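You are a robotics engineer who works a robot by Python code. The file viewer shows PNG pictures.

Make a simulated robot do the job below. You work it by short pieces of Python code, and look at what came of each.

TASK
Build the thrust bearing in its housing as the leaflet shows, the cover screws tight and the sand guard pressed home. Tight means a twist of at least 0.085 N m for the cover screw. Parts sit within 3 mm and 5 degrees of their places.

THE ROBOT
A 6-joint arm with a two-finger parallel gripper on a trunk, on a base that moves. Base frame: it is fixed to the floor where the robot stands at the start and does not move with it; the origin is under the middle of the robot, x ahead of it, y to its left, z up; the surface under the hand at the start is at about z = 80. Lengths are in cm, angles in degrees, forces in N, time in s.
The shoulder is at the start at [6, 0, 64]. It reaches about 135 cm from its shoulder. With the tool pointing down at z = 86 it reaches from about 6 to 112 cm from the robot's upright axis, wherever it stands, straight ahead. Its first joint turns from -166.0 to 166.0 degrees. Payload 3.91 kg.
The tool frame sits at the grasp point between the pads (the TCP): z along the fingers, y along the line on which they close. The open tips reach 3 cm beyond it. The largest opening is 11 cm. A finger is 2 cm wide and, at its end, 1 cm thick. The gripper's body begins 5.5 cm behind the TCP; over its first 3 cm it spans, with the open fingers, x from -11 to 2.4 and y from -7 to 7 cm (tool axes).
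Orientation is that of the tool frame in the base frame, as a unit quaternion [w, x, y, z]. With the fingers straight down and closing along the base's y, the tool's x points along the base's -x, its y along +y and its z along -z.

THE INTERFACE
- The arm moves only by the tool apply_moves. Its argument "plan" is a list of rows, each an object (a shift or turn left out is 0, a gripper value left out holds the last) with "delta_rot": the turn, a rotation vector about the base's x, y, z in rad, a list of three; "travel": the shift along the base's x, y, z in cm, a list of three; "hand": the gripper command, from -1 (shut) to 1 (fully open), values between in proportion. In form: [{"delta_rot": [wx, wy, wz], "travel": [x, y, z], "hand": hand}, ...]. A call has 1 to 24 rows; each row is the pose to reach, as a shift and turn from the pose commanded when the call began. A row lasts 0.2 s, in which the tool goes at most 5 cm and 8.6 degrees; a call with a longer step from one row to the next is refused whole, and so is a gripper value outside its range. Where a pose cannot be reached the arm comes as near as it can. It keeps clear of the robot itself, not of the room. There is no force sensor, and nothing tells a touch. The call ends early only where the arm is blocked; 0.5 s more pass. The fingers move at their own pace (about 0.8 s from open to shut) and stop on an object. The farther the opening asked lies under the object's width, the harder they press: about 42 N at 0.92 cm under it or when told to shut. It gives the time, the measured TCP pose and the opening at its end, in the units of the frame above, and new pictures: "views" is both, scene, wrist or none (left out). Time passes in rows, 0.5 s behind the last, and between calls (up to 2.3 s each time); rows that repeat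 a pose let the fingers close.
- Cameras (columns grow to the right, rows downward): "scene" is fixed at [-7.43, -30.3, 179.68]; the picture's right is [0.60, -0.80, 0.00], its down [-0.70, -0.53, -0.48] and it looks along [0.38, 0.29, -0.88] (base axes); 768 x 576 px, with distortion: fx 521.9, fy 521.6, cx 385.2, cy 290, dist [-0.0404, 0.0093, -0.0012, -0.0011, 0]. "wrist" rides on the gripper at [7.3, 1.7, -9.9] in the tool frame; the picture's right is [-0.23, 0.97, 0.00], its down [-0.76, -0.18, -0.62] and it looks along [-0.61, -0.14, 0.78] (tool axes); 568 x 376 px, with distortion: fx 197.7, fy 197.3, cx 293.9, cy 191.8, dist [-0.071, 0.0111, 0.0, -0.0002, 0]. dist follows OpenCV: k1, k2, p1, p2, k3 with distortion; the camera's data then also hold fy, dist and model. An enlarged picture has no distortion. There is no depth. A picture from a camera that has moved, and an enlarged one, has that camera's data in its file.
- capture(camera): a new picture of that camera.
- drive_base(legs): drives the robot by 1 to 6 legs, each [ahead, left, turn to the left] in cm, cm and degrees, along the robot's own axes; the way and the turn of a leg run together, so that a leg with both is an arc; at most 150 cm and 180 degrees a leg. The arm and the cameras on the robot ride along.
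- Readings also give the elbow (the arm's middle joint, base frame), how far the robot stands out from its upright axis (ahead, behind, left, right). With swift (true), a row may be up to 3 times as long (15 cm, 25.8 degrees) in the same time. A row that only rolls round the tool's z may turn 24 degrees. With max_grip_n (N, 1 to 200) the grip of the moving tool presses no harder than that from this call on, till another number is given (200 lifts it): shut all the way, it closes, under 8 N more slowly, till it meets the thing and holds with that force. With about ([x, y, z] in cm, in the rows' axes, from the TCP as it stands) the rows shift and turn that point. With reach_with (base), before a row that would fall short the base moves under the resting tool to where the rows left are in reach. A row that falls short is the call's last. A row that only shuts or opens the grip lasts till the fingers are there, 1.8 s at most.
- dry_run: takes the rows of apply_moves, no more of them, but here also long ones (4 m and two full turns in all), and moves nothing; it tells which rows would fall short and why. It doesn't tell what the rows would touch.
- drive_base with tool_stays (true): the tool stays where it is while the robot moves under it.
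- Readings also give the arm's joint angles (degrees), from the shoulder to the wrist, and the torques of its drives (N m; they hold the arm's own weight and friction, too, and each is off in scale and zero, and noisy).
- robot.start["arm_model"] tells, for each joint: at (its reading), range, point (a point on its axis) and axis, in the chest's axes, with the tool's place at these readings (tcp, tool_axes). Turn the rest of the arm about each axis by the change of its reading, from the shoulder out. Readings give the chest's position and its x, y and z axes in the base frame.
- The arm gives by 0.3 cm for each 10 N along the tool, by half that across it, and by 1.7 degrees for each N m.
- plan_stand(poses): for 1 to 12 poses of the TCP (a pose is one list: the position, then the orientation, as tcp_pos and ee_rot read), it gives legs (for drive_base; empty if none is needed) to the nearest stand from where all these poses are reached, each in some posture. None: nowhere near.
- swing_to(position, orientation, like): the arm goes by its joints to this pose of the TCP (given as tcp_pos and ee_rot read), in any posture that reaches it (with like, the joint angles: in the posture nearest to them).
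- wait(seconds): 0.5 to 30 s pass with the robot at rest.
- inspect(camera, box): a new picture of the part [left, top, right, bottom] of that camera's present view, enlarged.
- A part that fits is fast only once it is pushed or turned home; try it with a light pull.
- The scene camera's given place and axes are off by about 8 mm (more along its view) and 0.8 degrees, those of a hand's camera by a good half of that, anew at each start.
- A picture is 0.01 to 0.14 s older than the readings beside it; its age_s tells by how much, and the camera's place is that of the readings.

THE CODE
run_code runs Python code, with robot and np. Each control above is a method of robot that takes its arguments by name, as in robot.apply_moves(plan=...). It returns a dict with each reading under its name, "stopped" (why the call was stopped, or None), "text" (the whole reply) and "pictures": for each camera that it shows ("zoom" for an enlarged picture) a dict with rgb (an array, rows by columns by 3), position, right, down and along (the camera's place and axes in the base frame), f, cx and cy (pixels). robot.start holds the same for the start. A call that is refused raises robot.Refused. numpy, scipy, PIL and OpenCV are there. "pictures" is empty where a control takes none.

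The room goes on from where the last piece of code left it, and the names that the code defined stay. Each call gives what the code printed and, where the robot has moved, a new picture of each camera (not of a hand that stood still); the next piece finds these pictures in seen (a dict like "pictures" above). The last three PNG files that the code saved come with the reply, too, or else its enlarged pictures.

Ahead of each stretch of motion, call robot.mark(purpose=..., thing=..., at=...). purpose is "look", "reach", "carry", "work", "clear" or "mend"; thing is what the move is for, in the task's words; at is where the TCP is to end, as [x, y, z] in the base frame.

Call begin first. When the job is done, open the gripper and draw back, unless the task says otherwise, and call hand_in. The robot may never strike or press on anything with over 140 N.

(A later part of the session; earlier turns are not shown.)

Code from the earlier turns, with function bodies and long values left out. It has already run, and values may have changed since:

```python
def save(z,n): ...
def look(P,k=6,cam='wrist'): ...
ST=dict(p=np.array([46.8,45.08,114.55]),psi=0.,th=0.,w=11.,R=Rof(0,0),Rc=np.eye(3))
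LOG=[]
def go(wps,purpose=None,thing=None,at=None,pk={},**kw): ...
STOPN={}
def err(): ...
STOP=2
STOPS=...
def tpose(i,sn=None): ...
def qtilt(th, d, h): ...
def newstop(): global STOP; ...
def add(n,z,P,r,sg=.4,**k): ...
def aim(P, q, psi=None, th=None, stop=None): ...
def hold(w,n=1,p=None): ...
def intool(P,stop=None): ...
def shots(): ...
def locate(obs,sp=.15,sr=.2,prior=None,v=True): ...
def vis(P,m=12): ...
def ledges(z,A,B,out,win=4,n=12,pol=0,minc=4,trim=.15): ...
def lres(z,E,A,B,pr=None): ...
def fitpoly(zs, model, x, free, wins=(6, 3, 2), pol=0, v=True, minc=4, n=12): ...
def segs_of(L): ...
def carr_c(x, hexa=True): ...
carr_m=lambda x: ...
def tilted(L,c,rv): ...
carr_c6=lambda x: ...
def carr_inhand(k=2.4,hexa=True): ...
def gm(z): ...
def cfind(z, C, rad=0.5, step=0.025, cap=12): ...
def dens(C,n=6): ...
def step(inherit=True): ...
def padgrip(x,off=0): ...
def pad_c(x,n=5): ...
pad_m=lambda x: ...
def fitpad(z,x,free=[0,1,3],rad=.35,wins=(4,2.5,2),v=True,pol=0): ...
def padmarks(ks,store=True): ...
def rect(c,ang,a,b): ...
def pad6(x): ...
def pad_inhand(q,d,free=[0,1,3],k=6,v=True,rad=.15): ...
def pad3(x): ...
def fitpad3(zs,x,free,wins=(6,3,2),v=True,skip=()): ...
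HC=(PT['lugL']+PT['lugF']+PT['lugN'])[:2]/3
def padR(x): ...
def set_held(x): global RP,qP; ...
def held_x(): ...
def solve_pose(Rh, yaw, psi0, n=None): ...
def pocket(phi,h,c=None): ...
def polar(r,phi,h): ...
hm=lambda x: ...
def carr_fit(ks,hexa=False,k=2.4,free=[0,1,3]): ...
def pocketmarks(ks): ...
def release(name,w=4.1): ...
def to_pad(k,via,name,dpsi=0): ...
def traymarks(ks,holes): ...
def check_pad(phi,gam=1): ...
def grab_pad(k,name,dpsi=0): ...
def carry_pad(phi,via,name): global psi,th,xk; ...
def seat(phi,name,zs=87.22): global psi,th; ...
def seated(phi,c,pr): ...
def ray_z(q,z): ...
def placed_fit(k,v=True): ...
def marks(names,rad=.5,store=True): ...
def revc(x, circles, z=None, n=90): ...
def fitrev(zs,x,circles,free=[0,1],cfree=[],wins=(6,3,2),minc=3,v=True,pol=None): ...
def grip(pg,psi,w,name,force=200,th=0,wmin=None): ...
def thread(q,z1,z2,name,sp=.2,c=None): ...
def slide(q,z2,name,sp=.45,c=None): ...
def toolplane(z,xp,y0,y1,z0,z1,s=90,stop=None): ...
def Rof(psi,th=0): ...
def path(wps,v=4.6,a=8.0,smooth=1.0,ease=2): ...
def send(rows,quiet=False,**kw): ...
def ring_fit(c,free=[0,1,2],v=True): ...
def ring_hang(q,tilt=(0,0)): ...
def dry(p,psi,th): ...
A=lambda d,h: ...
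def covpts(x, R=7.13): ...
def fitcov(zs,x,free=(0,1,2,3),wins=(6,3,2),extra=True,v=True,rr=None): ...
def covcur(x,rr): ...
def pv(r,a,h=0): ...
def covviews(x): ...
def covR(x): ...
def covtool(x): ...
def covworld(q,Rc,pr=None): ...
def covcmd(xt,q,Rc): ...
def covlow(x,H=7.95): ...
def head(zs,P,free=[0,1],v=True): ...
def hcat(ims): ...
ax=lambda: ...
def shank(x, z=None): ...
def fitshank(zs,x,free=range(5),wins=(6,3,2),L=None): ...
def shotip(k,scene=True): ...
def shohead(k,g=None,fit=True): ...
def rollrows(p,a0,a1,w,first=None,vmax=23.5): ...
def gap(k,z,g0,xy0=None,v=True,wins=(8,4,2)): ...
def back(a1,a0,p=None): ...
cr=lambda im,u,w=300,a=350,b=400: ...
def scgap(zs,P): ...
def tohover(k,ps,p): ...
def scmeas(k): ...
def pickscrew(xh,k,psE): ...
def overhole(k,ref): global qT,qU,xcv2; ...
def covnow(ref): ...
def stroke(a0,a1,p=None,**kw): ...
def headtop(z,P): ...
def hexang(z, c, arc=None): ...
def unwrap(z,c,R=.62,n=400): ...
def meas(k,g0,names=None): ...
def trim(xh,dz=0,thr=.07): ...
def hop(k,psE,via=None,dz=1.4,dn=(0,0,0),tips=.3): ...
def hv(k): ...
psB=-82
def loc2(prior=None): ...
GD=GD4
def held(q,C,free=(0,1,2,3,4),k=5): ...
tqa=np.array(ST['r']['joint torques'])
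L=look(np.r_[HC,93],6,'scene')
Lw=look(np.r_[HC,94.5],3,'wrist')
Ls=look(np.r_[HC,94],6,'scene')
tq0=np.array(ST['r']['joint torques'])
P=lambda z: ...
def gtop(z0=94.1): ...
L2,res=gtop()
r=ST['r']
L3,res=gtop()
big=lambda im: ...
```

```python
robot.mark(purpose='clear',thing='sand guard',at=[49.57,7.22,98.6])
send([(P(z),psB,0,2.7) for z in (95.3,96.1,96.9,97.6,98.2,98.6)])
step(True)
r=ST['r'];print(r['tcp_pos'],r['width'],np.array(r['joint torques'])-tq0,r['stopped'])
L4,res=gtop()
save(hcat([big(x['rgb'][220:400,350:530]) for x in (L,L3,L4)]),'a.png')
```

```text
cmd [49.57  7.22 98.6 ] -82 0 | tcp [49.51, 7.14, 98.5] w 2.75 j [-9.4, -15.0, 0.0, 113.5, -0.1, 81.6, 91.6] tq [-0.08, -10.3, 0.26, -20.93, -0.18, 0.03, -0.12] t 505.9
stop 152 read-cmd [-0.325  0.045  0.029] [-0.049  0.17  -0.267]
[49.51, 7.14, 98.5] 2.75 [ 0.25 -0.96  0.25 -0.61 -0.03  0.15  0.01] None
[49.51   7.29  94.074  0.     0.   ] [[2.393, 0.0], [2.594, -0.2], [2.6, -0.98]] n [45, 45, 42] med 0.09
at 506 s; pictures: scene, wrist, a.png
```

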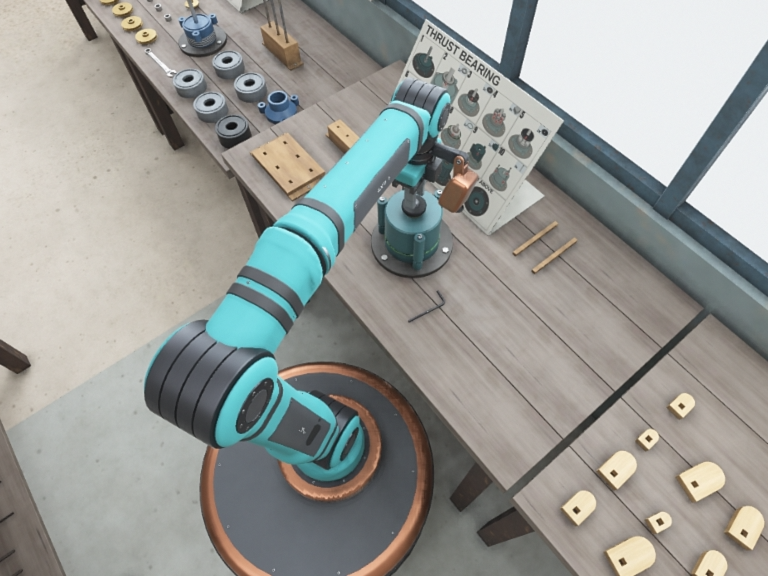

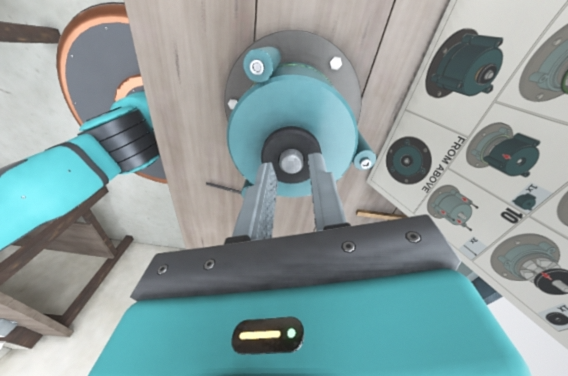

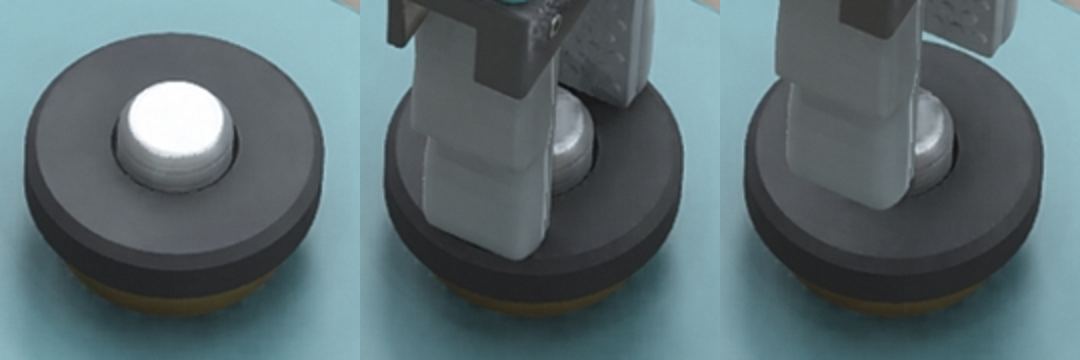

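```python
robot.mark(purpose='reach',thing='sand guard',at=[49.57,7.22,96.1])
send([(P(z),psB,0,6.3) for z in (98.5,98.1,97.6,97.0,96.45,96.1)])
step(True)
print(loc2())
L5,res=gtop()
Lw=look(np.r_[HC,94.0],3,'wrist')
save(L5['rgb'],'a.png'); save(Lw['rgb'],'b.png')
print(intool(np.r_[49.49,7.28,94.07]) if True else None)
```

```text
cmd [49.57  7.22 96.1 ] -82 0 | tcp [49.44, 7.12, 96.26] w 6.34 j [-9.3, -15.0, 0.0, 116.0, 0.1, 78.6, 91.4] tq [-1.43, -10.01, 0.16, -20.19, -0.26, -0.07, -0.08] t 507.5
stop 153 read-cmd [-0.173  0.078  0.09 ] [ 0.376 -0.136 -0.197]
marks [('boltF', [-0.12, -0.07])]
hL [-0.022 -0.024] 18.3
hF [-0.069  0.035] 17.1
hN weak 2.0632561302677512
located [-0.018  0.086  0.043  0.217 -0.242 -0.095] res px [0.1 0.1 0.8]
None
[49.51   7.29  94.075  0.     0.   ] [[2.393, 0.0], [2.594, -0.2], [2.6, -0.98]] n [27, 27, 30] med 0.1
[-0.024 -0.075  2.072]
at 507 s; pictures: scene, wrist, a.png, b.png
```

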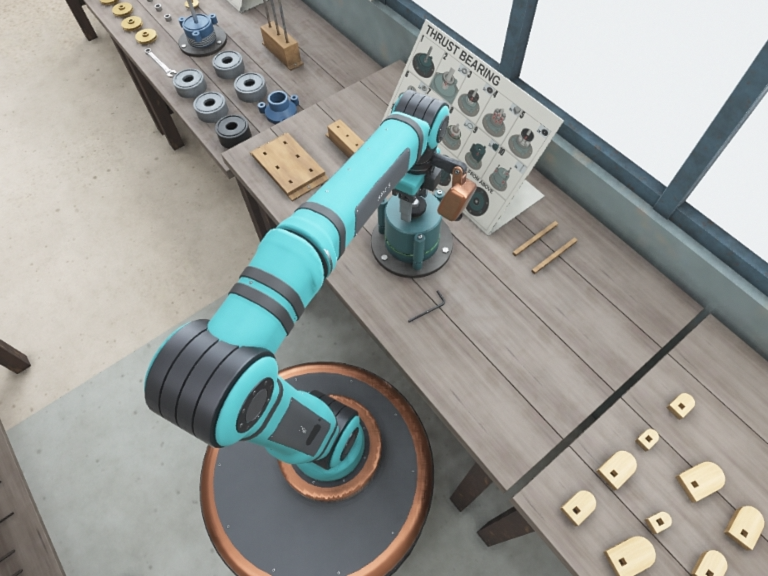

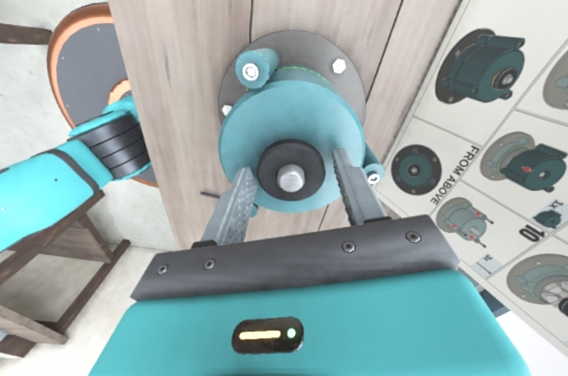

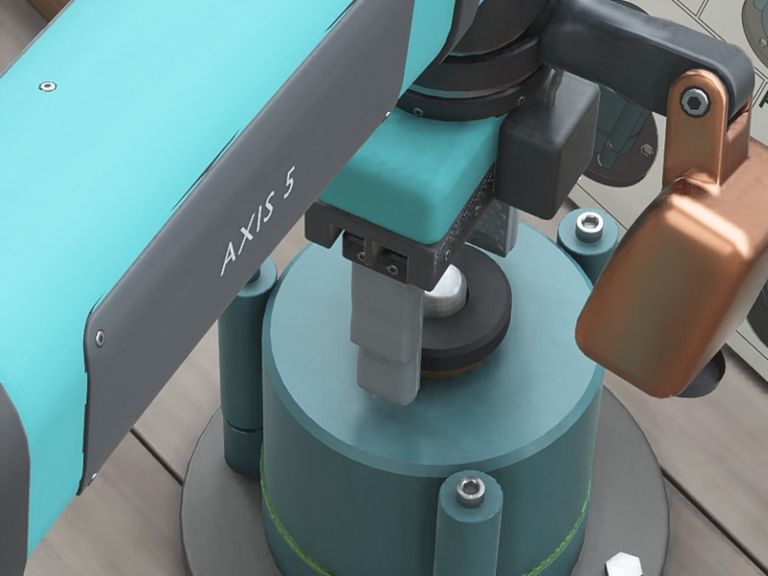

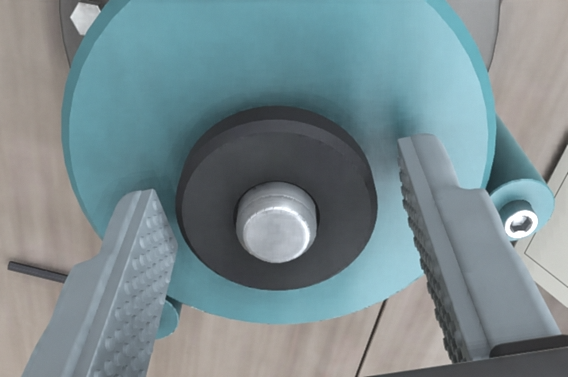

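```python
P=lambda z: np.r_[49.52,7.22,z]
robot.mark(purpose='reach',thing='sand guard',at=[49.52,7.22,96.1])
send([(P(96.1),psB,0,4.0)]*3,max_grip_n=6)
r=ST['r'];print(r['tcp_pos'],r['width'],r['joint torques'])
tq1=np.array(r['joint torques']); z1=r['tcp_pos'][2]
if 4.8<r['width']<5.4:
    robot.mark(purpose='work',thing='sand guard',at=[49.52,7.22,96.6])
    send([(P(z),psB,0,4.0) for z in (96.25,96.42,96.6)])
    r=ST['r'];print(r['tcp_pos'],r['width'],np.array(r['joint torques'])-tq1)
step(True)
L6,res=gtop()
save(hcat([big(x['rgb'][220:420,350:530]) for x in (L5,L6)]),'a.png')
```

```text
cmd [49.52  7.22 96.1 ] -82 0 | tcp [49.27, 7.06, 96.25] w 5.12 j [-9.2, -15.0, 0.0, 116.1, 0.1, 78.7, 91.4] tq [-1.47, -10.05, 0.2, -19.18, 0.01, 0.28, -0.01] t 509.0
[49.27, 7.06, 96.25] 5.12 [-1.47, -10.05, 0.2, -19.18, 0.01, 0.28, -0.01]
cmd [49.52  7.22 96.6 ] -82 0 | tcp [49.23, 7.09, 96.62] w 5.12 j [-9.3, -15.1, 0.0, 115.7, 0.1, 79.2, 91.4] tq [-0.62, -10.16, 0.22, -21.19, 0.01, 0.21, -0.15] t 510.0
[49.23, 7.09, 96.62] 5.12 [ 0.85 -0.11  0.02 -2.01  0.   -0.07 -0.14]
stop 154 read-cmd [-0.204 -0.056  0.025] [ 0.183 -0.116 -0.179]
[49.51   7.29  93.911  0.     0.   ] [[2.393, 0.0], [2.594, -0.2], [2.6, -0.98]] n [32, 6, 8] med 0.56
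at 510 s; pictures: scene, wrist, a.png
```

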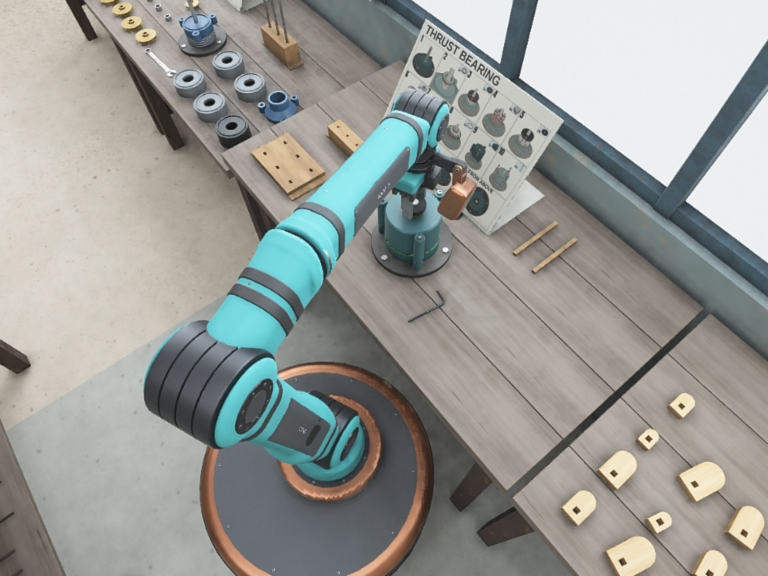

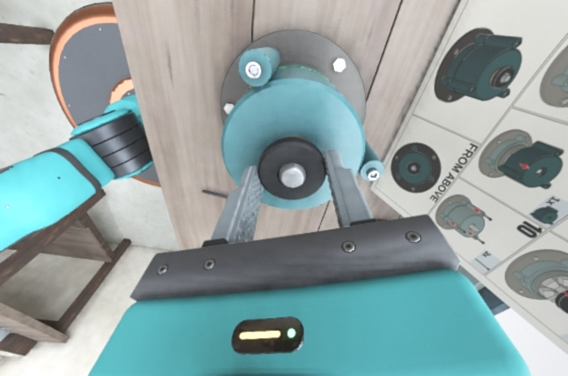

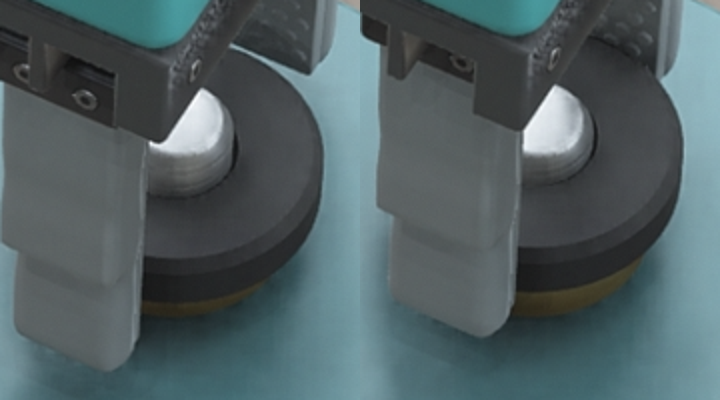

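```python
for z0 in (94.35,94.45,94.55):
    res=fitrev([L6],np.r_[49.51,7.29,z0],[(2.393,0,'near:50'),(2.594,-.2,'near:50'),(2.6,-.98,'near:50')],free=[2],wins=(4,2),minc=2)
print(loc2())
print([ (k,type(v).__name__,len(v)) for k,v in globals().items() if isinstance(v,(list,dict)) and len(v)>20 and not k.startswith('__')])
Lw6=look(np.r_[HC,94.0],3,'wrist')
save(hcat([Lw['rgb'],Lw6['rgb']]),'a.png')
print(GD)
```

```text
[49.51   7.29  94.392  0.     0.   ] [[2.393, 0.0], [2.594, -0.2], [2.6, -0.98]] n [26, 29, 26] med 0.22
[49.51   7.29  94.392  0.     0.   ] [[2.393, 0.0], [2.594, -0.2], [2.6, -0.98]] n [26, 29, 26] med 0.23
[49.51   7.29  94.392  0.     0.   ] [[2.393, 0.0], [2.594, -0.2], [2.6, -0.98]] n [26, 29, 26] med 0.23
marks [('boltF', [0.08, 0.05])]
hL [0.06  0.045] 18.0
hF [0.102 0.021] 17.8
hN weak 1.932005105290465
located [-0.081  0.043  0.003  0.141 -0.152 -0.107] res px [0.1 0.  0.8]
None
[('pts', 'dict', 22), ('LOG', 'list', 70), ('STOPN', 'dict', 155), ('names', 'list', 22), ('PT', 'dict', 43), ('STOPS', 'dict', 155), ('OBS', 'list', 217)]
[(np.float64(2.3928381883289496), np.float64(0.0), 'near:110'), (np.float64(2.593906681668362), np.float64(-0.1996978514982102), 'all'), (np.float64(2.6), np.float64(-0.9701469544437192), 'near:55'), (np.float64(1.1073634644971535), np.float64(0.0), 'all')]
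at 510 s; pictures: a.png
```

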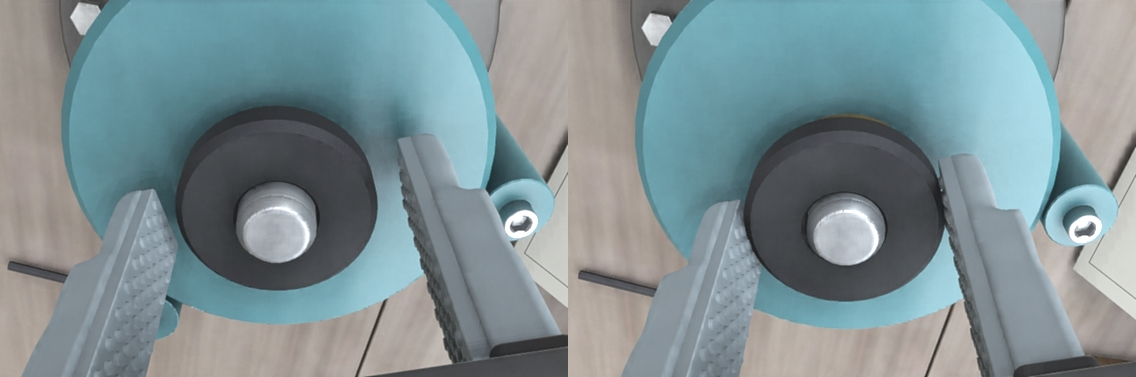

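```python
for k in range(138,155):
    print(k, STOPS[k] if not isinstance(STOPS[k],dict) else {a:(np.round(b,2) if not isinstance(b,dict) else '..') for a,b in STOPS[k].items()}, np.round(STOPN[k],3))
print(type(LOG[-1]), LOG[-1] if not isinstance(LOG[-1],dict) else LOG[-1].keys())
print(tqa)
```

```text
Traceback (most recent call last):
  File "code190", line 3, in <module>
    print(k, STOPS[k] if not isinstance(STOPS[k],dict) else {a:(np.round(b,2) if not isinstance(b,dict) else '..') for a,b in STOPS[k].items()}, np.round(STOPN[k],3))
                                                                ~~~~~~~~^^^^^
ValueError: setting an array element with a sequence. The requested array has an inhomogeneous shape after 2 dimensions. The detected shape was (2, 3) + inhomogeneous part.
at 510 s; pictures: none, as the robot has not moved
```

```python
print(STOPS[147])
for k in range(136,155):
    s=STOPS[k]
    print(k, {a:(np.round(b[0],2)) for a,b in s.items() if isinstance(b,(tuple,list))}, np.round(STOPN[k],3))
print(type(LOG[-1]), str(LOG[-1])[:600])
print(tqa)
```

```text
{'p': array([ 40., -14., 110.]), 'R': array([[-0.139,  0.99 ,  0.   ],
       [ 0.99 ,  0.139,  0.   ],
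       [ 0.   ,  0.   , -1.   ]]), 'rd': (array([ 39.969, -14.039, 110.002]), array([[-0.137,  0.991,  0.001],
       [ 0.991,  0.137,  0.001],
       [ 0.001,  0.001, -1.   ]])), 'w': 10.95}
136 {'rd': array([60.72, 19.82, 83.78])} [-0.122  0.166 -0.072  0.02   0.016 -0.001]
137 {'rd': array([49.55,  7.25, 99.76])} [ 0.031  0.166 -0.121  0.025 -0.068 -0.065]
138 {'rd': array([49.37,  7.21, 96.6 ])} [-0.048  0.123  0.016  0.009 -0.032 -0.128]
139 {'rd': array([49.37,  7.2 , 95.24])} [-0.065  0.072  0.243  0.02  -0.019 -0.215]
140 {'rd': array([ 35.88, -37.16,  85.47])} [-0.  0.  0.  0. -0. -0.]
141 {'rd': array([ 35.65, -37.15,  83.12])} [-0.  0.  0.  0. -0. -0.]
142 {'rd': array([49.33,  7.19, 99.03])} [-0.137  0.064 -0.005  0.071 -0.02  -0.04 ]
143 {'rd': array([49.33,  7.38, 97.41])} [-0.13   0.039  0.064  0.147  0.011 -0.05 ]
144 {'rd': array([49.38,  7.42, 96.17])} [-0.169  0.071  0.953  0.14   0.004 -0.079]
145 {'rd': array([49.39,  7.23, 95.63])} [-0.166  0.053  1.235  0.157 -0.027 -0.213]
146 {'rd': array([49.39,  7.22, 95.62])} [-0.187  0.071 -0.402  0.142  0.054 -0.212]
147 {'rd': array([ 39.97, -14.04, 110.  ])} [-0.  0. -0.  0.  0. -0.]
148 {'rd': array([ 32.82, -30.13, 106.1 ])} [-0.  0. -0.  0.  0. -0.]
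149 {'rd': array([49.32,  7.37, 98.14])} [-0.042  0.071 -0.022 -0.077  0.03  -0.102]
150 {'rd': array([49.39,  7.3 , 97.27])} [-0.042  0.071 -0.022 -0.077  0.03  -0.102]
151 {'rd': array([49.38,  7.3 , 97.26])} [-0.042  0.071 -0.022 -0.077  0.03  -0.102]
152 {'rd': array([49.24,  7.26, 98.63])} [-0.042  0.071 -0.022 -0.077  0.03  -0.102]
153 {'rd': array([49.4 ,  7.3 , 96.19])} [-0.018  0.086  0.043  0.217 -0.242 -0.095]
154 {'rd': array([49.32,  7.16, 96.62])} [-0.081  0.043  0.003  0.141 -0.152 -0.107]
<class 'dict'> {'p': array([ 62.645, -17.589,  83.645]), 'psi': -185, 'th': 0, 'R': array([[ 0.996, -0.087,  0.   ],
       [-0.087, -0.996,  0.   ],
       [ 0.   ,  0.   , -1.   ]]), 'r': {'stopped': None, 'text': "time_s: 174.9\ntcp_pos: [62.38, -17.6, 83.65]\nee_rot: [0.003, 0.999, -0.042, -0.002]\nwidth: 10.47\njoint angles: [17.3, 2.7, 0.0, 112.3, -0.3, 64.9, 167.6]\njoint torques: [-0.36, -26.06, -0.15, -19.48, 0.0, 0.07, -0.04]\nelbow: [12.94, -2.05, 122.92]\njoints allow a turn about the tool's z of: [0.0, -340.0]\nrobot x, y, heading: [-0.04, -0.08, 0.2]\nstands out: [72.4, 30.5, 30.5, 30.5]\nchest
[ -0.27  -9.16  -0.05 -20.11  -0.32  -0.07  -0.1 ]
at 510 s; pictures: none, as the robot has not moved
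```

```python
robot.mark(purpose='mend',thing='sand guard',at=[49.57,7.22,99.6])
send([(P(96.6),psB,0,0.0)]*2,max_grip_n=200)
r=ST['r'];print(r['width'])
send([(np.r_[49.54,7.22,97.1],psB,0,0.0),(np.r_[49.56,7.22,97.9],psB,0,0.0),(np.r_[49.57,7.22,98.8],psB,0,0.0),(np.r_[49.57,7.22,99.6],psB,0,0.0)])
step(True)
print(loc2())
q=held(np.r_[0,0,2.21,0,0],GD,free=(0,1,2))
print(q)
```

```text
cmd [49.52  7.22 96.6 ] -82 0 | tcp [49.23, 7.1, 96.61] w 5.04 j [-9.3, -15.1, 0.0, 115.7, 0.1, 79.2, 91.5] tq [-1.23, -10.09, 0.23, -19.03, 0.01, 0.39, -0.03] t 510.8
5.04
cmd [49.57  7.22 99.6 ] -82 0 | tcp [49.32, 7.1, 99.55] w 5.04 j [-9.3, -15.3, 0.0, 112.8, 0.1, 82.4, 91.4] tq [-0.68, -9.71, 0.29, -21.34, -0.2, 0.02, -0.09] t 512.1
stop 155 read-cmd [-0.284  0.083 -0.077] [ 0.289  0.008 -0.239]
marks [('boltF', [0.08, -0.05])]
hL [ 0.066 -0.023] 18.9
hF [ 0.125 -0.08 ] 16.8
hN weak 2.1256397377117446
located [-0.151  0.063 -0.087  0.132 -0.105 -0.073] res px [0.1 0.1 1. ]
None
Traceback (most recent call last):
  File "code192", line 8, in <module>
    q=held(np.r_[0,0,2.21,0,0],GD,free=(0,1,2))
  File "code171", line 12, in held
    p_,R_=tpose(STOP);P=p_+R_@q;z=looks([('b',P,k)])['b'];zs=look(P-[0,0,1],6,'scene')
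                           ~~^~
ValueError: matmul: Input operand 1 has a mismatch in its core dimension 0, with gufunc signature (n?,k),(k,m?)->(n?,m?) (size 5 is different from 3)
at 512 s; pictures: scene, wrist, 1626_zoom.png, 1627_zoom.png, 1628_zoom.png
```

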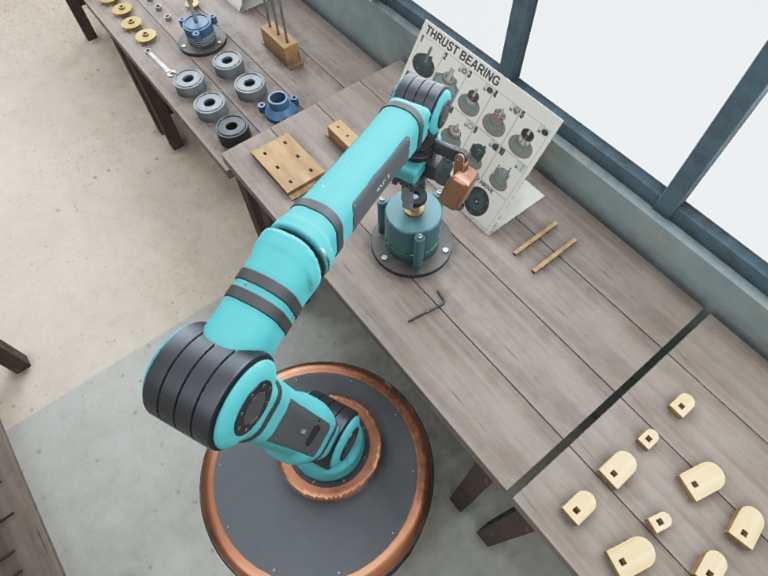

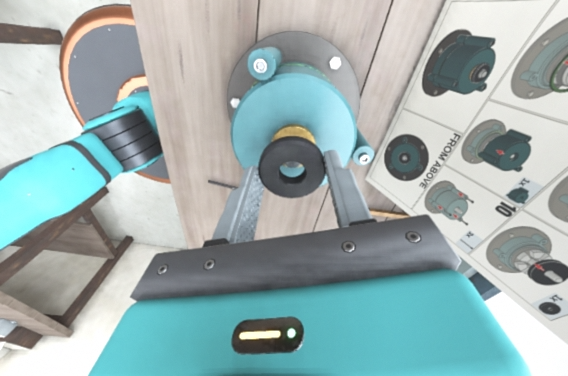

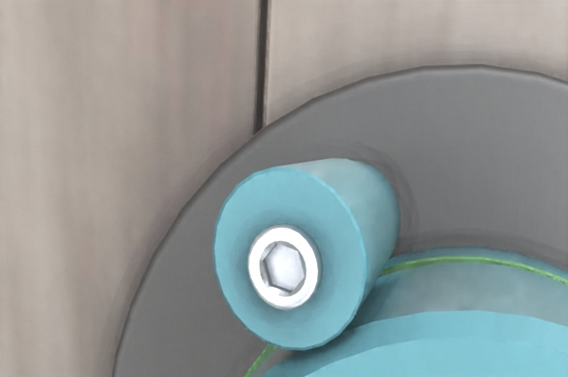

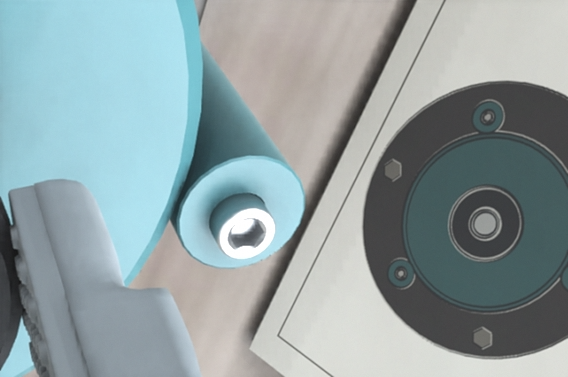

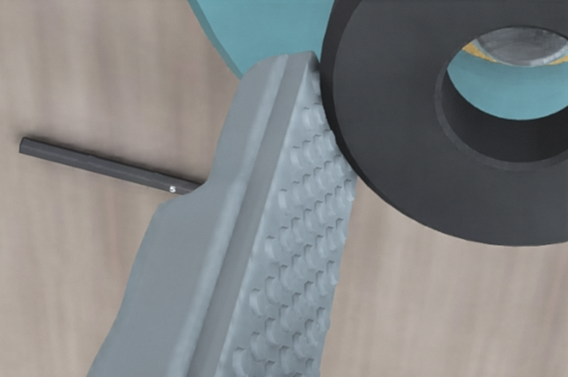

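```python
q=held(np.r_[0,0,2.21],GD,free=(0,1,2,3,4))
print(q)
Ls=look(np.r_[HC,94],6,'scene'); save(Ls['rgb'],'b.png')
Lw7=look(np.r_[HC,93.5],4,'wrist'); save(Lw7['rgb'],'c.png')
```

```text
[49.407  7.302 97.129 -0.177  0.442] [[2.3928381883289496, 0.0], [2.593906681668362, -0.1996978514982102], [2.6, -0.9701469544437192], [1.1073634644971535, 0.0]] n [40, 80, 45, 55] med 0.18
in tool [ 0.015 -0.014  2.385] off shaft [-0.079  0.028] scene [-0.103 -0.016] z 97.13
[49.407  7.302 97.129 -0.177  0.442]
at 512 s; pictures: a.png, b.png, c.png
```

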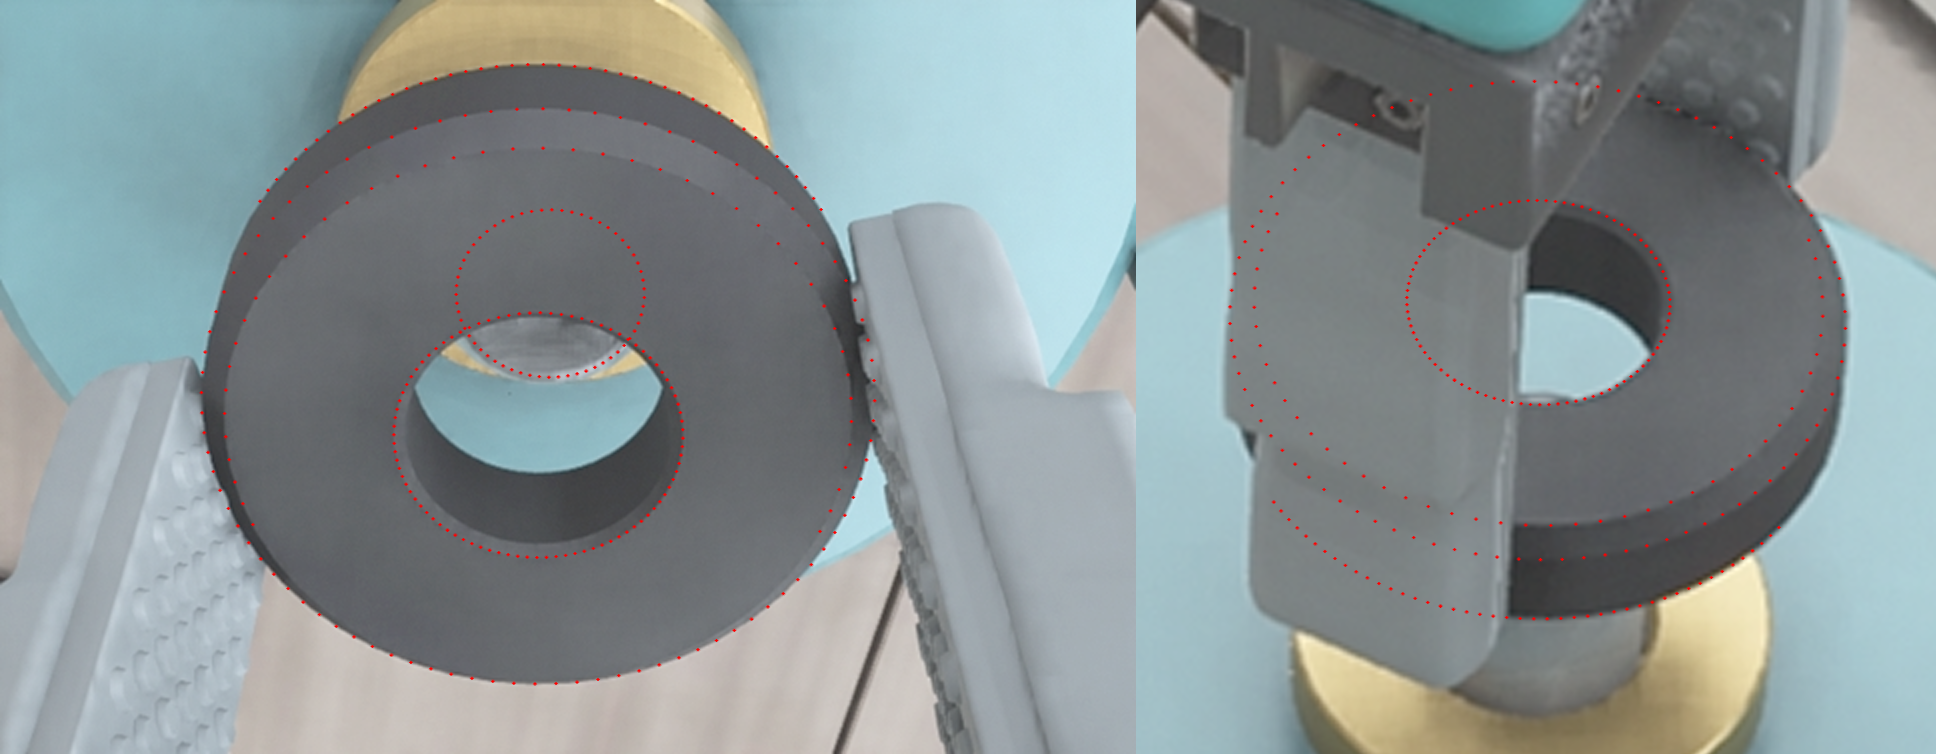

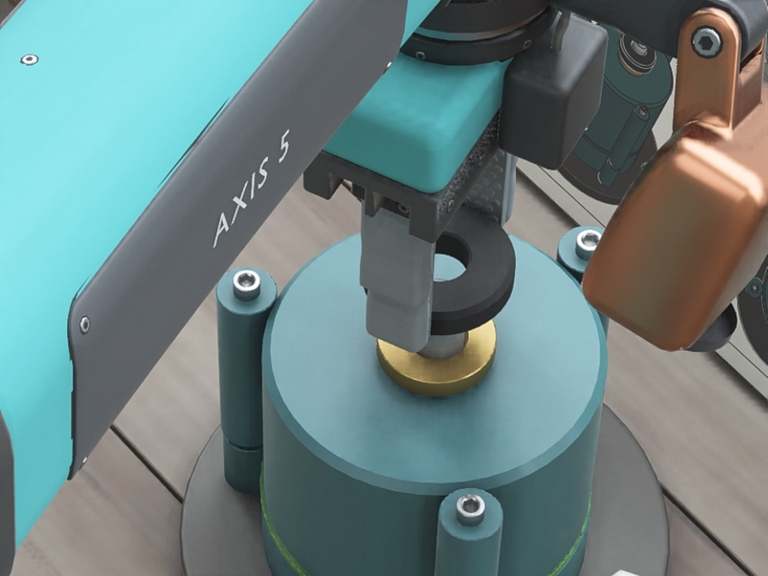

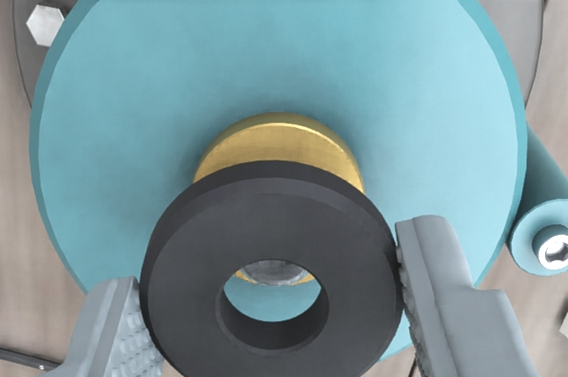

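```python
P=lambda z: np.r_[49.62,7.22,z]
robot.mark(purpose='work',thing='sand guard',at=[49.6,7.25,96.45])
send([(P(z),psB,0,0.0) for z in (99.2,98.7,98.2,97.7,97.2,96.8,96.45)])
step(True)
r=ST['r'];print(np.array(r['joint torques'])-tq0)
STOPN[STOP][2]=r['tcp_pos'][2]-ST['p'][2]
print(loc2())
q=held(np.r_[0,0,2.36],GD,free=(0,1,2))
L7,res=gtop(q[2])
```

```text
cmd [49.62  7.22 96.45] -82 0 | tcp [49.4, 7.1, 96.53] w 5.04 j [-9.2, -15.0, 0.0, 115.6, 0.2, 79.3, 91.3] tq [0.47, -8.26, 0.05, -18.53, -0.46, -0.36, -0.1] t 513.9
stop 156 read-cmd [-0.201 -0.002  0.111] [ 0.145 -0.061 -0.234]
[ 0.8   1.08  0.04  1.79 -0.31 -0.24  0.03]
marks [('boltF', [-0.07, 0.03])]
hL [-0.039  0.04 ] 18.1
hF [-0.049  0.072] 16.2
hN weak 1.8671747991111896
located [-0.107  0.023  0.113  0.173 -0.099 -0.09 ] res px [0.1 0.1 0.9]
None
[49.501  7.271 94.191  0.     0.   ] [[2.3928381883289496, 0.0], [2.593906681668362, -0.1996978514982102], [2.6, -0.9701469544437192], [1.1073634644971535, 0.0]] n [39, 81, 45, 41] med 0.26
in tool [ 0.022 -0.014  2.372] off shaft [ 0.014 -0.003] scene [-0.004 -0.017] z 94.19
[49.51   7.29  94.201  0.     0.   ] [[2.393, 0.0], [2.594, -0.2], [2.6, -0.98]] n [34, 31, 24] med 0.24
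at 514 s; pictures: scene, wrist, a.png
```

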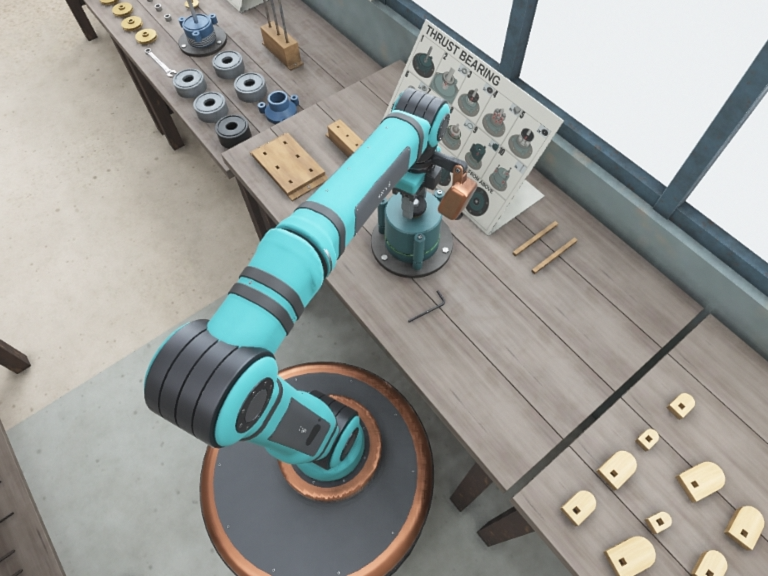

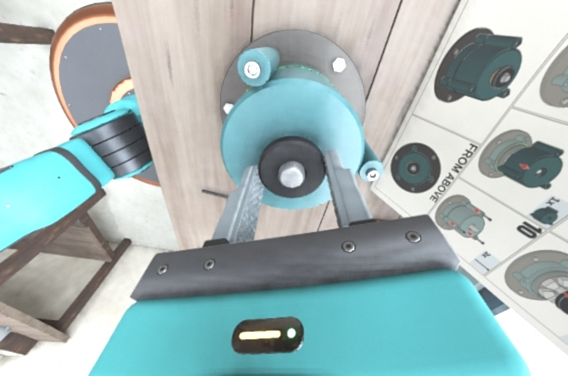

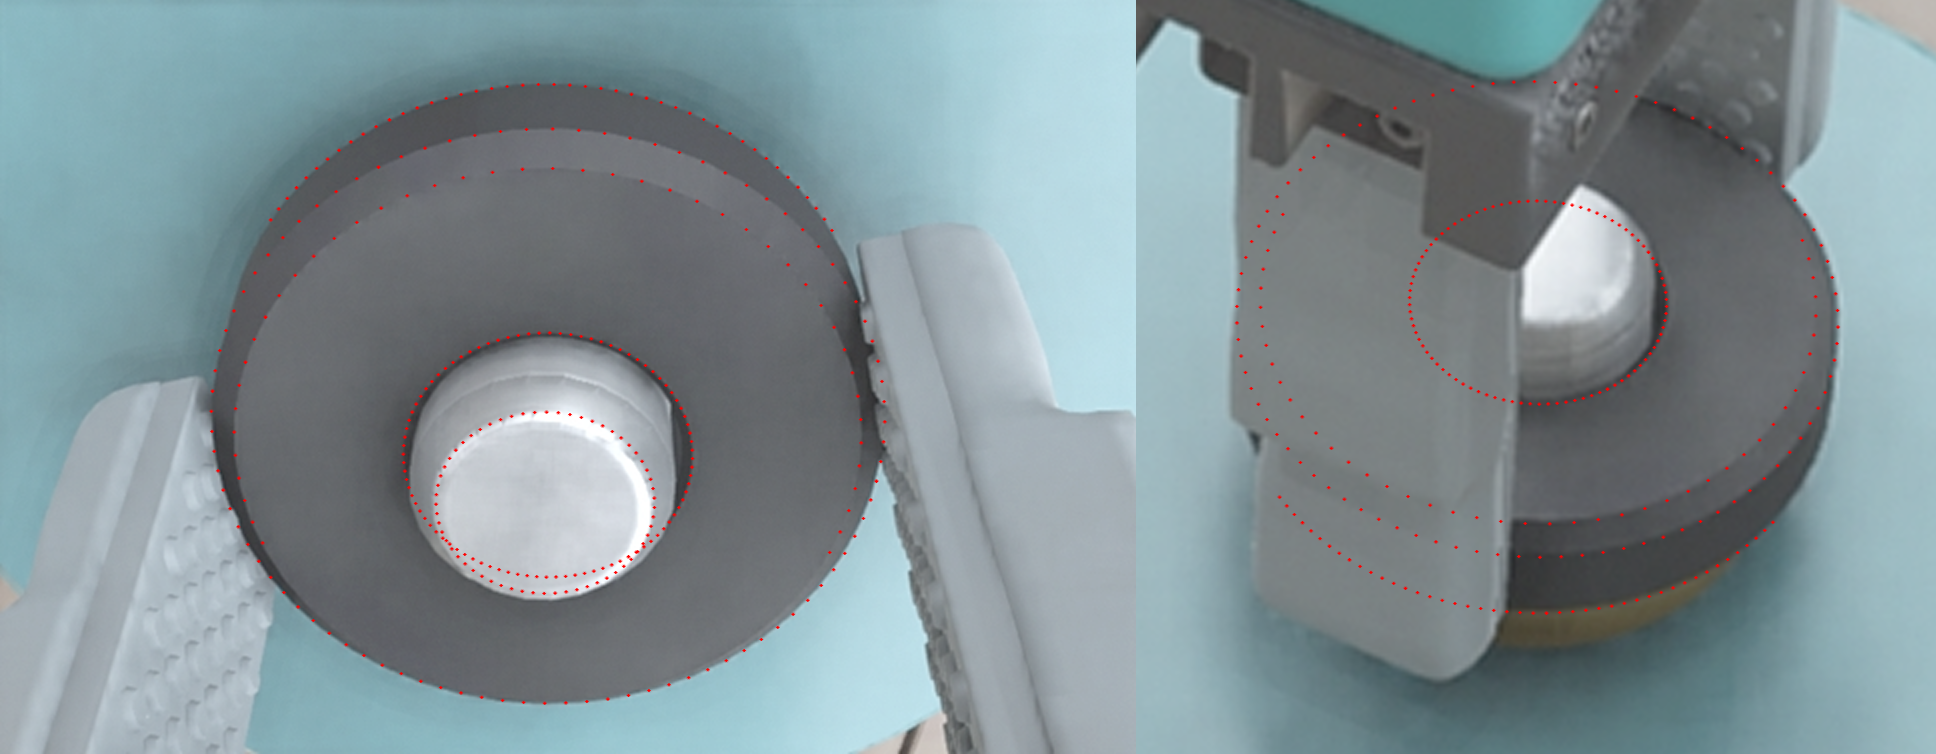

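```python
send([(P(z),psB,0,0.0) for z in (96.25,96.1)])
step(True)
r=ST['r'];print(np.array(r['joint torques'])-tq0)
STOPN[STOP][2]=r['tcp_pos'][2]-ST['p'][2]
print(loc2())
q=held(np.r_[0,0,2.36],GD,free=(0,1,2))
L8,res=gtop(q[2])
save(hcat([big(x['rgb'][220:420,350:530]) for x in (L5,L7,L8)]),'a.png')
```

```text
cmd [49.62  7.22 96.1 ] -82 0 | tcp [49.31, 7.02, 96.56] w 5.04 j [-9.3, -15.1, 0.0, 115.8, 0.2, 78.9, 91.4] tq [-1.48, -4.44, -0.11, -16.39, 0.0, -0.41, -0.08] t 514.5
stop 157 read-cmd [-0.319 -0.037  0.332] [ 0.344 -0.276 -0.278]
[-1.15  4.9  -0.12  3.93  0.15 -0.29  0.05]
marks [('boltF', [-0.05, -0.02])]
hL [ 0.015 -0.011] 18.0
hF [ 0.054 -0.028] 16.9
hN weak 1.9996972047745427
located [-0.148  0.024  0.388  0.258 -0.338 -0.089] res px [0.2 0.3 1. ]
None
[49.467  7.273 94.113  0.     0.   ] [[2.3928381883289496, 0.0], [2.593906681668362, -0.1996978514982102], [2.6, -0.9701469544437192], [1.1073634644971535, 0.0]] n [39, 81, 45, 46] med 0.2
in tool [ 0.021 -0.016  2.375] off shaft [-0.019 -0.001] scene [-0.049 -0.02 ] z 94.11
[49.51   7.29  94.077  0.     0.   ] [[2.393, 0.0], [2.594, -0.2], [2.6, -0.98]] n [29, 28, 24] med 0.13
at 514 s; pictures: scene, wrist, a.png
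```

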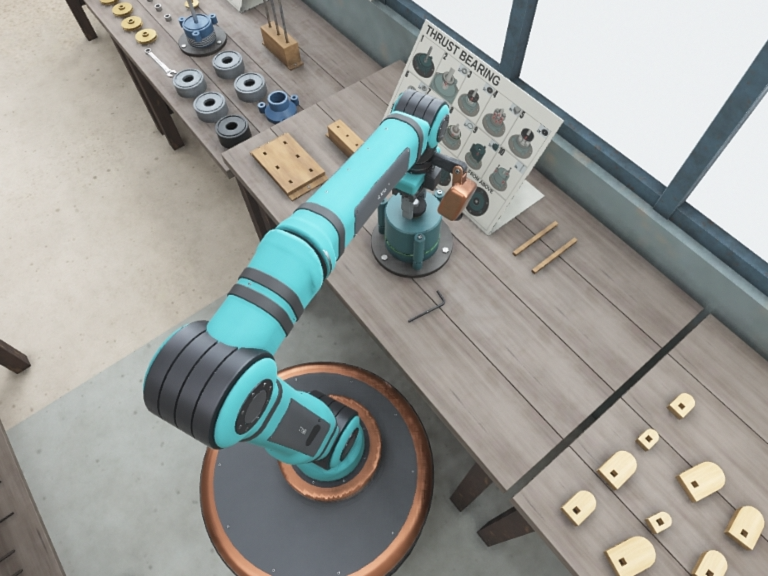

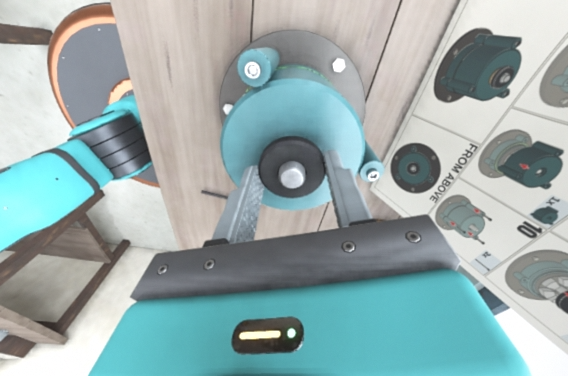

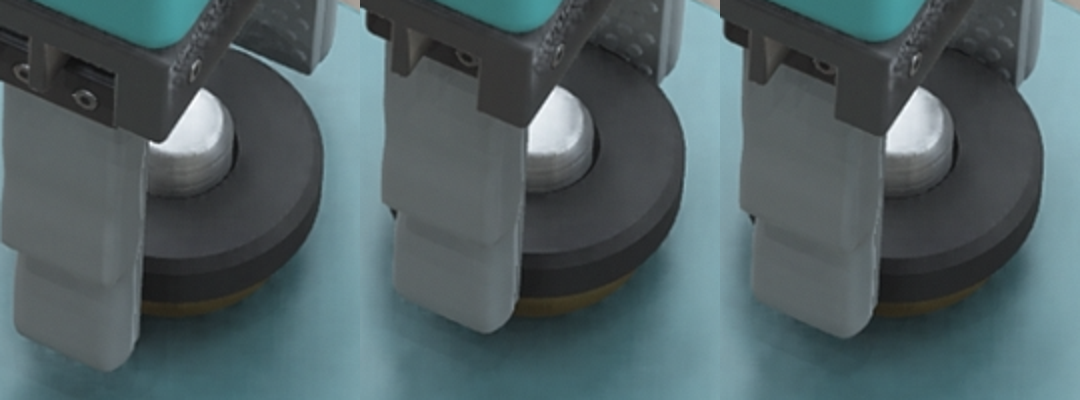

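```python
send([(P(z),psB,0,0.0) for z in (95.8,95.55,95.4)])
step(True)
r=ST['r'];print(np.array(r['joint torques'])-tq0)
STOPN[STOP][2]=r['tcp_pos'][2]-ST['p'][2]
print(loc2())
q=held(np.r_[0,0,2.3],GD,free=(0,1,2))
L9,res=gtop(q[2])
print(tpose(STOP)[0])
```

```text
cmd [49.62  7.22 95.4 ] -82 0 | tcp [49.32, 7.02, 96.56] w 5.04 j [-9.2, -14.9, 0.0, 115.7, 0.2, 79.0, 91.3] tq [-0.12, 1.18, 0.31, -8.88, -0.26, -0.69, -0.09] t 515.3
stop 158 read-cmd [-0.315 -0.036  1.023] [ 0.348 -0.187 -0.281]
[ 0.21 10.52  0.3  11.44 -0.11 -0.57  0.04]
marks [('boltF', [0.05, -0.02])]
hL [-0.01  -0.004] 18.1
hF [ 0.051 -0.059] 16.7
hN weak 2.049458399047406
located [-0.146  0.023  1.066  0.236 -0.286 -0.068] res px [0.1 0.3 0.9]
None
[49.466  7.272 94.094  0.     0.   ] [[2.3928381883289496, 0.0], [2.593906681668362, -0.1996978514982102], [2.6, -0.9701469544437192], [1.1073634644971535, 0.0]] n [39, 81, 45, 46] med 0.18
in tool [ 0.021 -0.017  2.372] off shaft [-0.021 -0.002] scene [-0.036 -0.014] z 94.09
[49.51   7.29  94.076  0.     0.   ] [[2.393, 0.0], [2.594, -0.2], [2.6, -0.98]] n [29, 29, 24] med 0.12
[49.474  7.243 96.466]
at 515 s; pictures: scene, wrist, a.png
```

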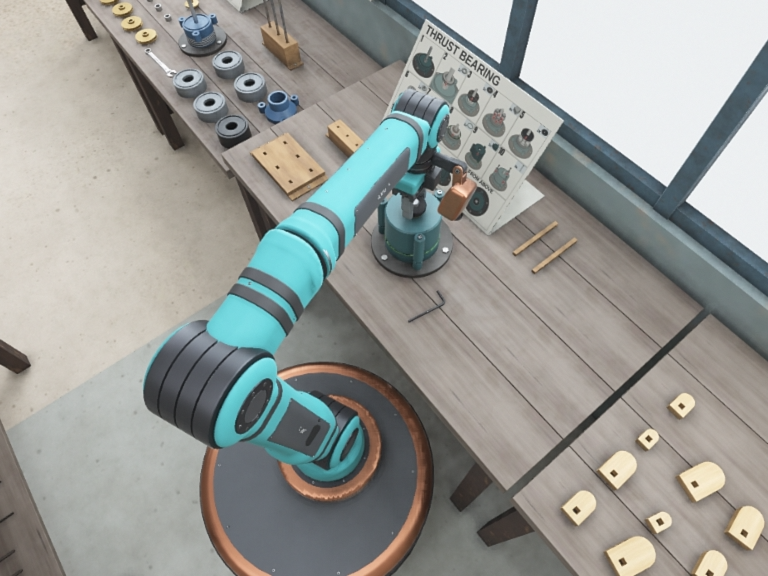

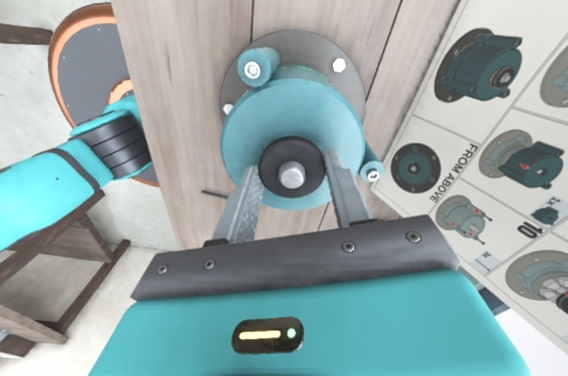

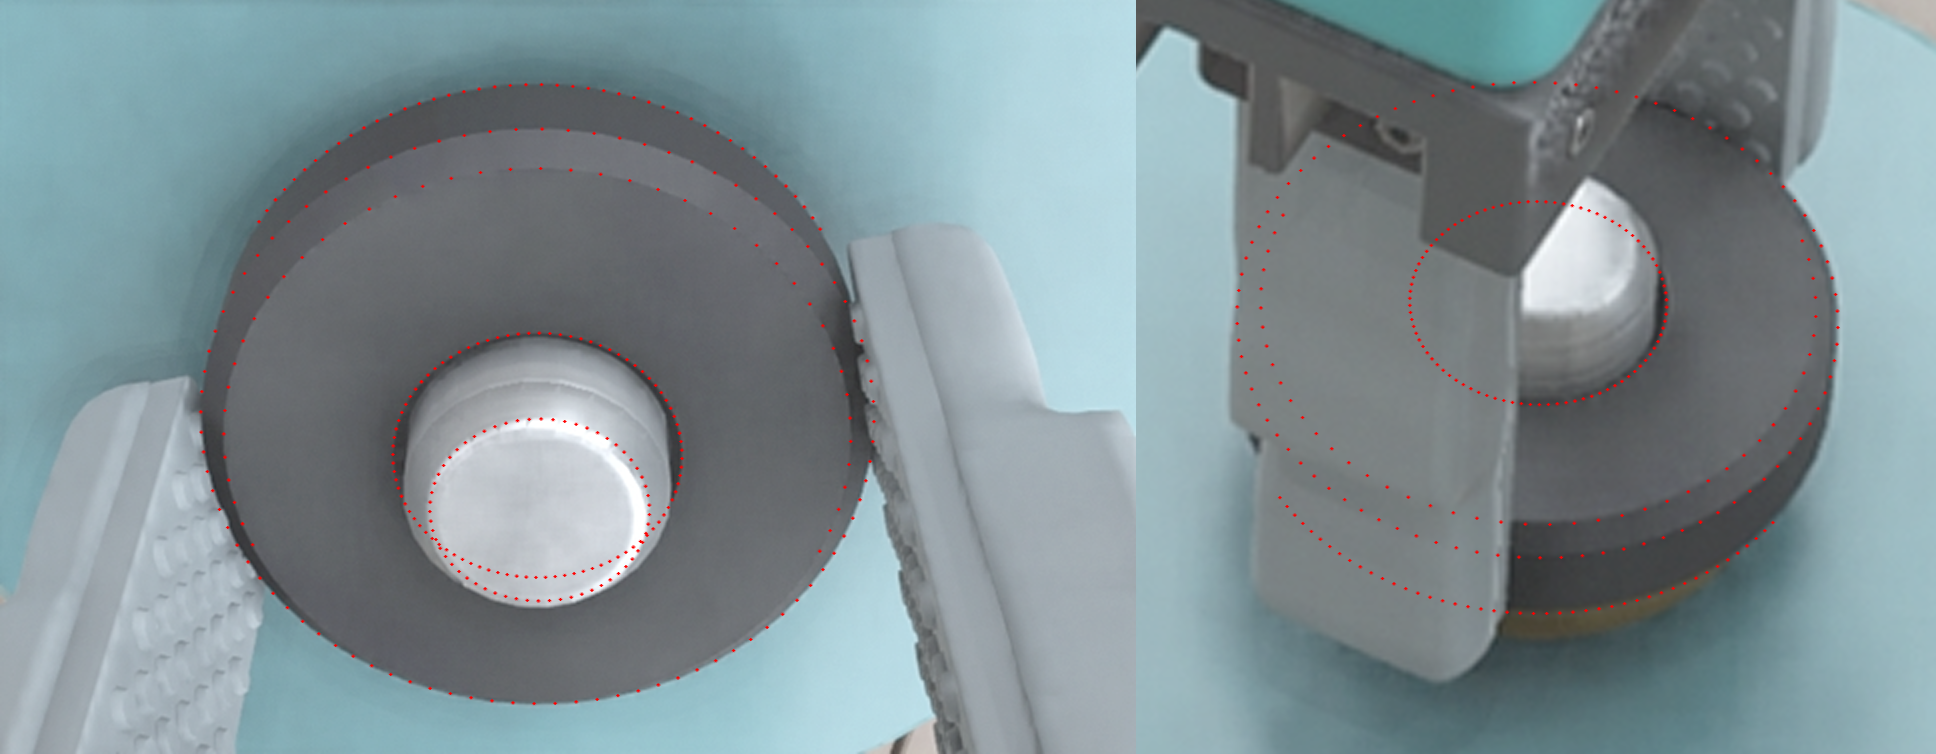

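```python
robot.mark(purpose='work',thing='sand guard',at=[49.6,7.25,96.8])
send([(P(z),psB,0,0.0) for z in (95.9,96.25,96.42)])
send([(P(96.42),psB,0,0.0)],max_grip_n=6)
r=ST['r'];tq1=np.array(r['joint torques']);print(r['width'])
L10,res=gtop(94.08)
if r['width']>5.07:
    send([(P(z),psB,0,0.0) for z in (96.58,96.72,96.85)])
    step(True)
    r=ST['r'];print(np.array(r['joint torques'])-tq1)
    print(loc2())
    q=held(np.r_[0,0,2.55],GD,free=(0,1,2))
    L11,res=gtop(q[2])
    save(hcat([big(x['rgb'][220:420,350:530]) for x in (L9,L10,L11)]),'b.png')
```

```text
cmd [49.62  7.22 96.42] -82 0 | tcp [49.32, 7.02, 96.56] w 5.04 j [-9.2, -15.0, 0.0, 115.8, 0.2, 79.0, 91.3] tq [-0.33, -6.13, 0.3, -19.6, -0.37, -0.08, -0.13] t 516.1
cmd [49.62  7.22 96.42] -82 0 | tcp [49.32, 7.03, 96.55] w 5.09 j [-9.4, -15.0, 0.0, 115.7, -0.2, 79.1, 91.6] tq [-0.99, -8.16, 0.32, -20.81, -0.35, -1.14, -0.05] t 516.6
5.09
[49.51   7.29  94.079  0.     0.   ] [[2.393, 0.0], [2.594, -0.2], [2.6, -0.98]] n [28, 30, 24] med 0.12
cmd [49.62  7.22 96.85] -82 0 | tcp [49.32, 7.04, 96.55] w 5.09 j [-9.6, -15.0, 0.0, 115.8, -0.4, 79.1, 91.8] tq [-2.44, -12.55, 0.14, -25.69, 0.32, -0.62, -0.05] t 517.3
stop 159 read-cmd [-0.225 -0.027 -0.463] [-0.228 -0.208 -0.229]
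[-1.45 -4.39 -0.18 -4.88  0.67  0.52  0.  ]
marks [('boltF', [0.33, -0.02])]
hL [-0.252 -0.151] 13.9
hF weak 6.792887402434337
hN weak 1.9624454490935213
located [-0.111  0.104 -0.086 -0.384  0.094 -0.173] res px [0.1 0.9]
None
[49.481  7.327 94.409  0.     0.   ] [[2.3928381883289496, 0.0], [2.593906681668362, -0.1996978514982102], [2.6, -0.9701469544437192], [1.1073634644971535, 0.0]] n [42, 83, 45, 46] med 0.25
in tool [ 0.021 -0.021  2.355] off shaft [-0.005  0.053] scene [-0.011  0.119] z 94.41
[49.51   7.29  94.553  0.     0.   ] [[2.393, 0.0], [2.594, -0.2], [2.6, -0.98]] n [1, 26, 5] med 0.43
at 517 s; pictures: scene, wrist, a.png, b.png
```

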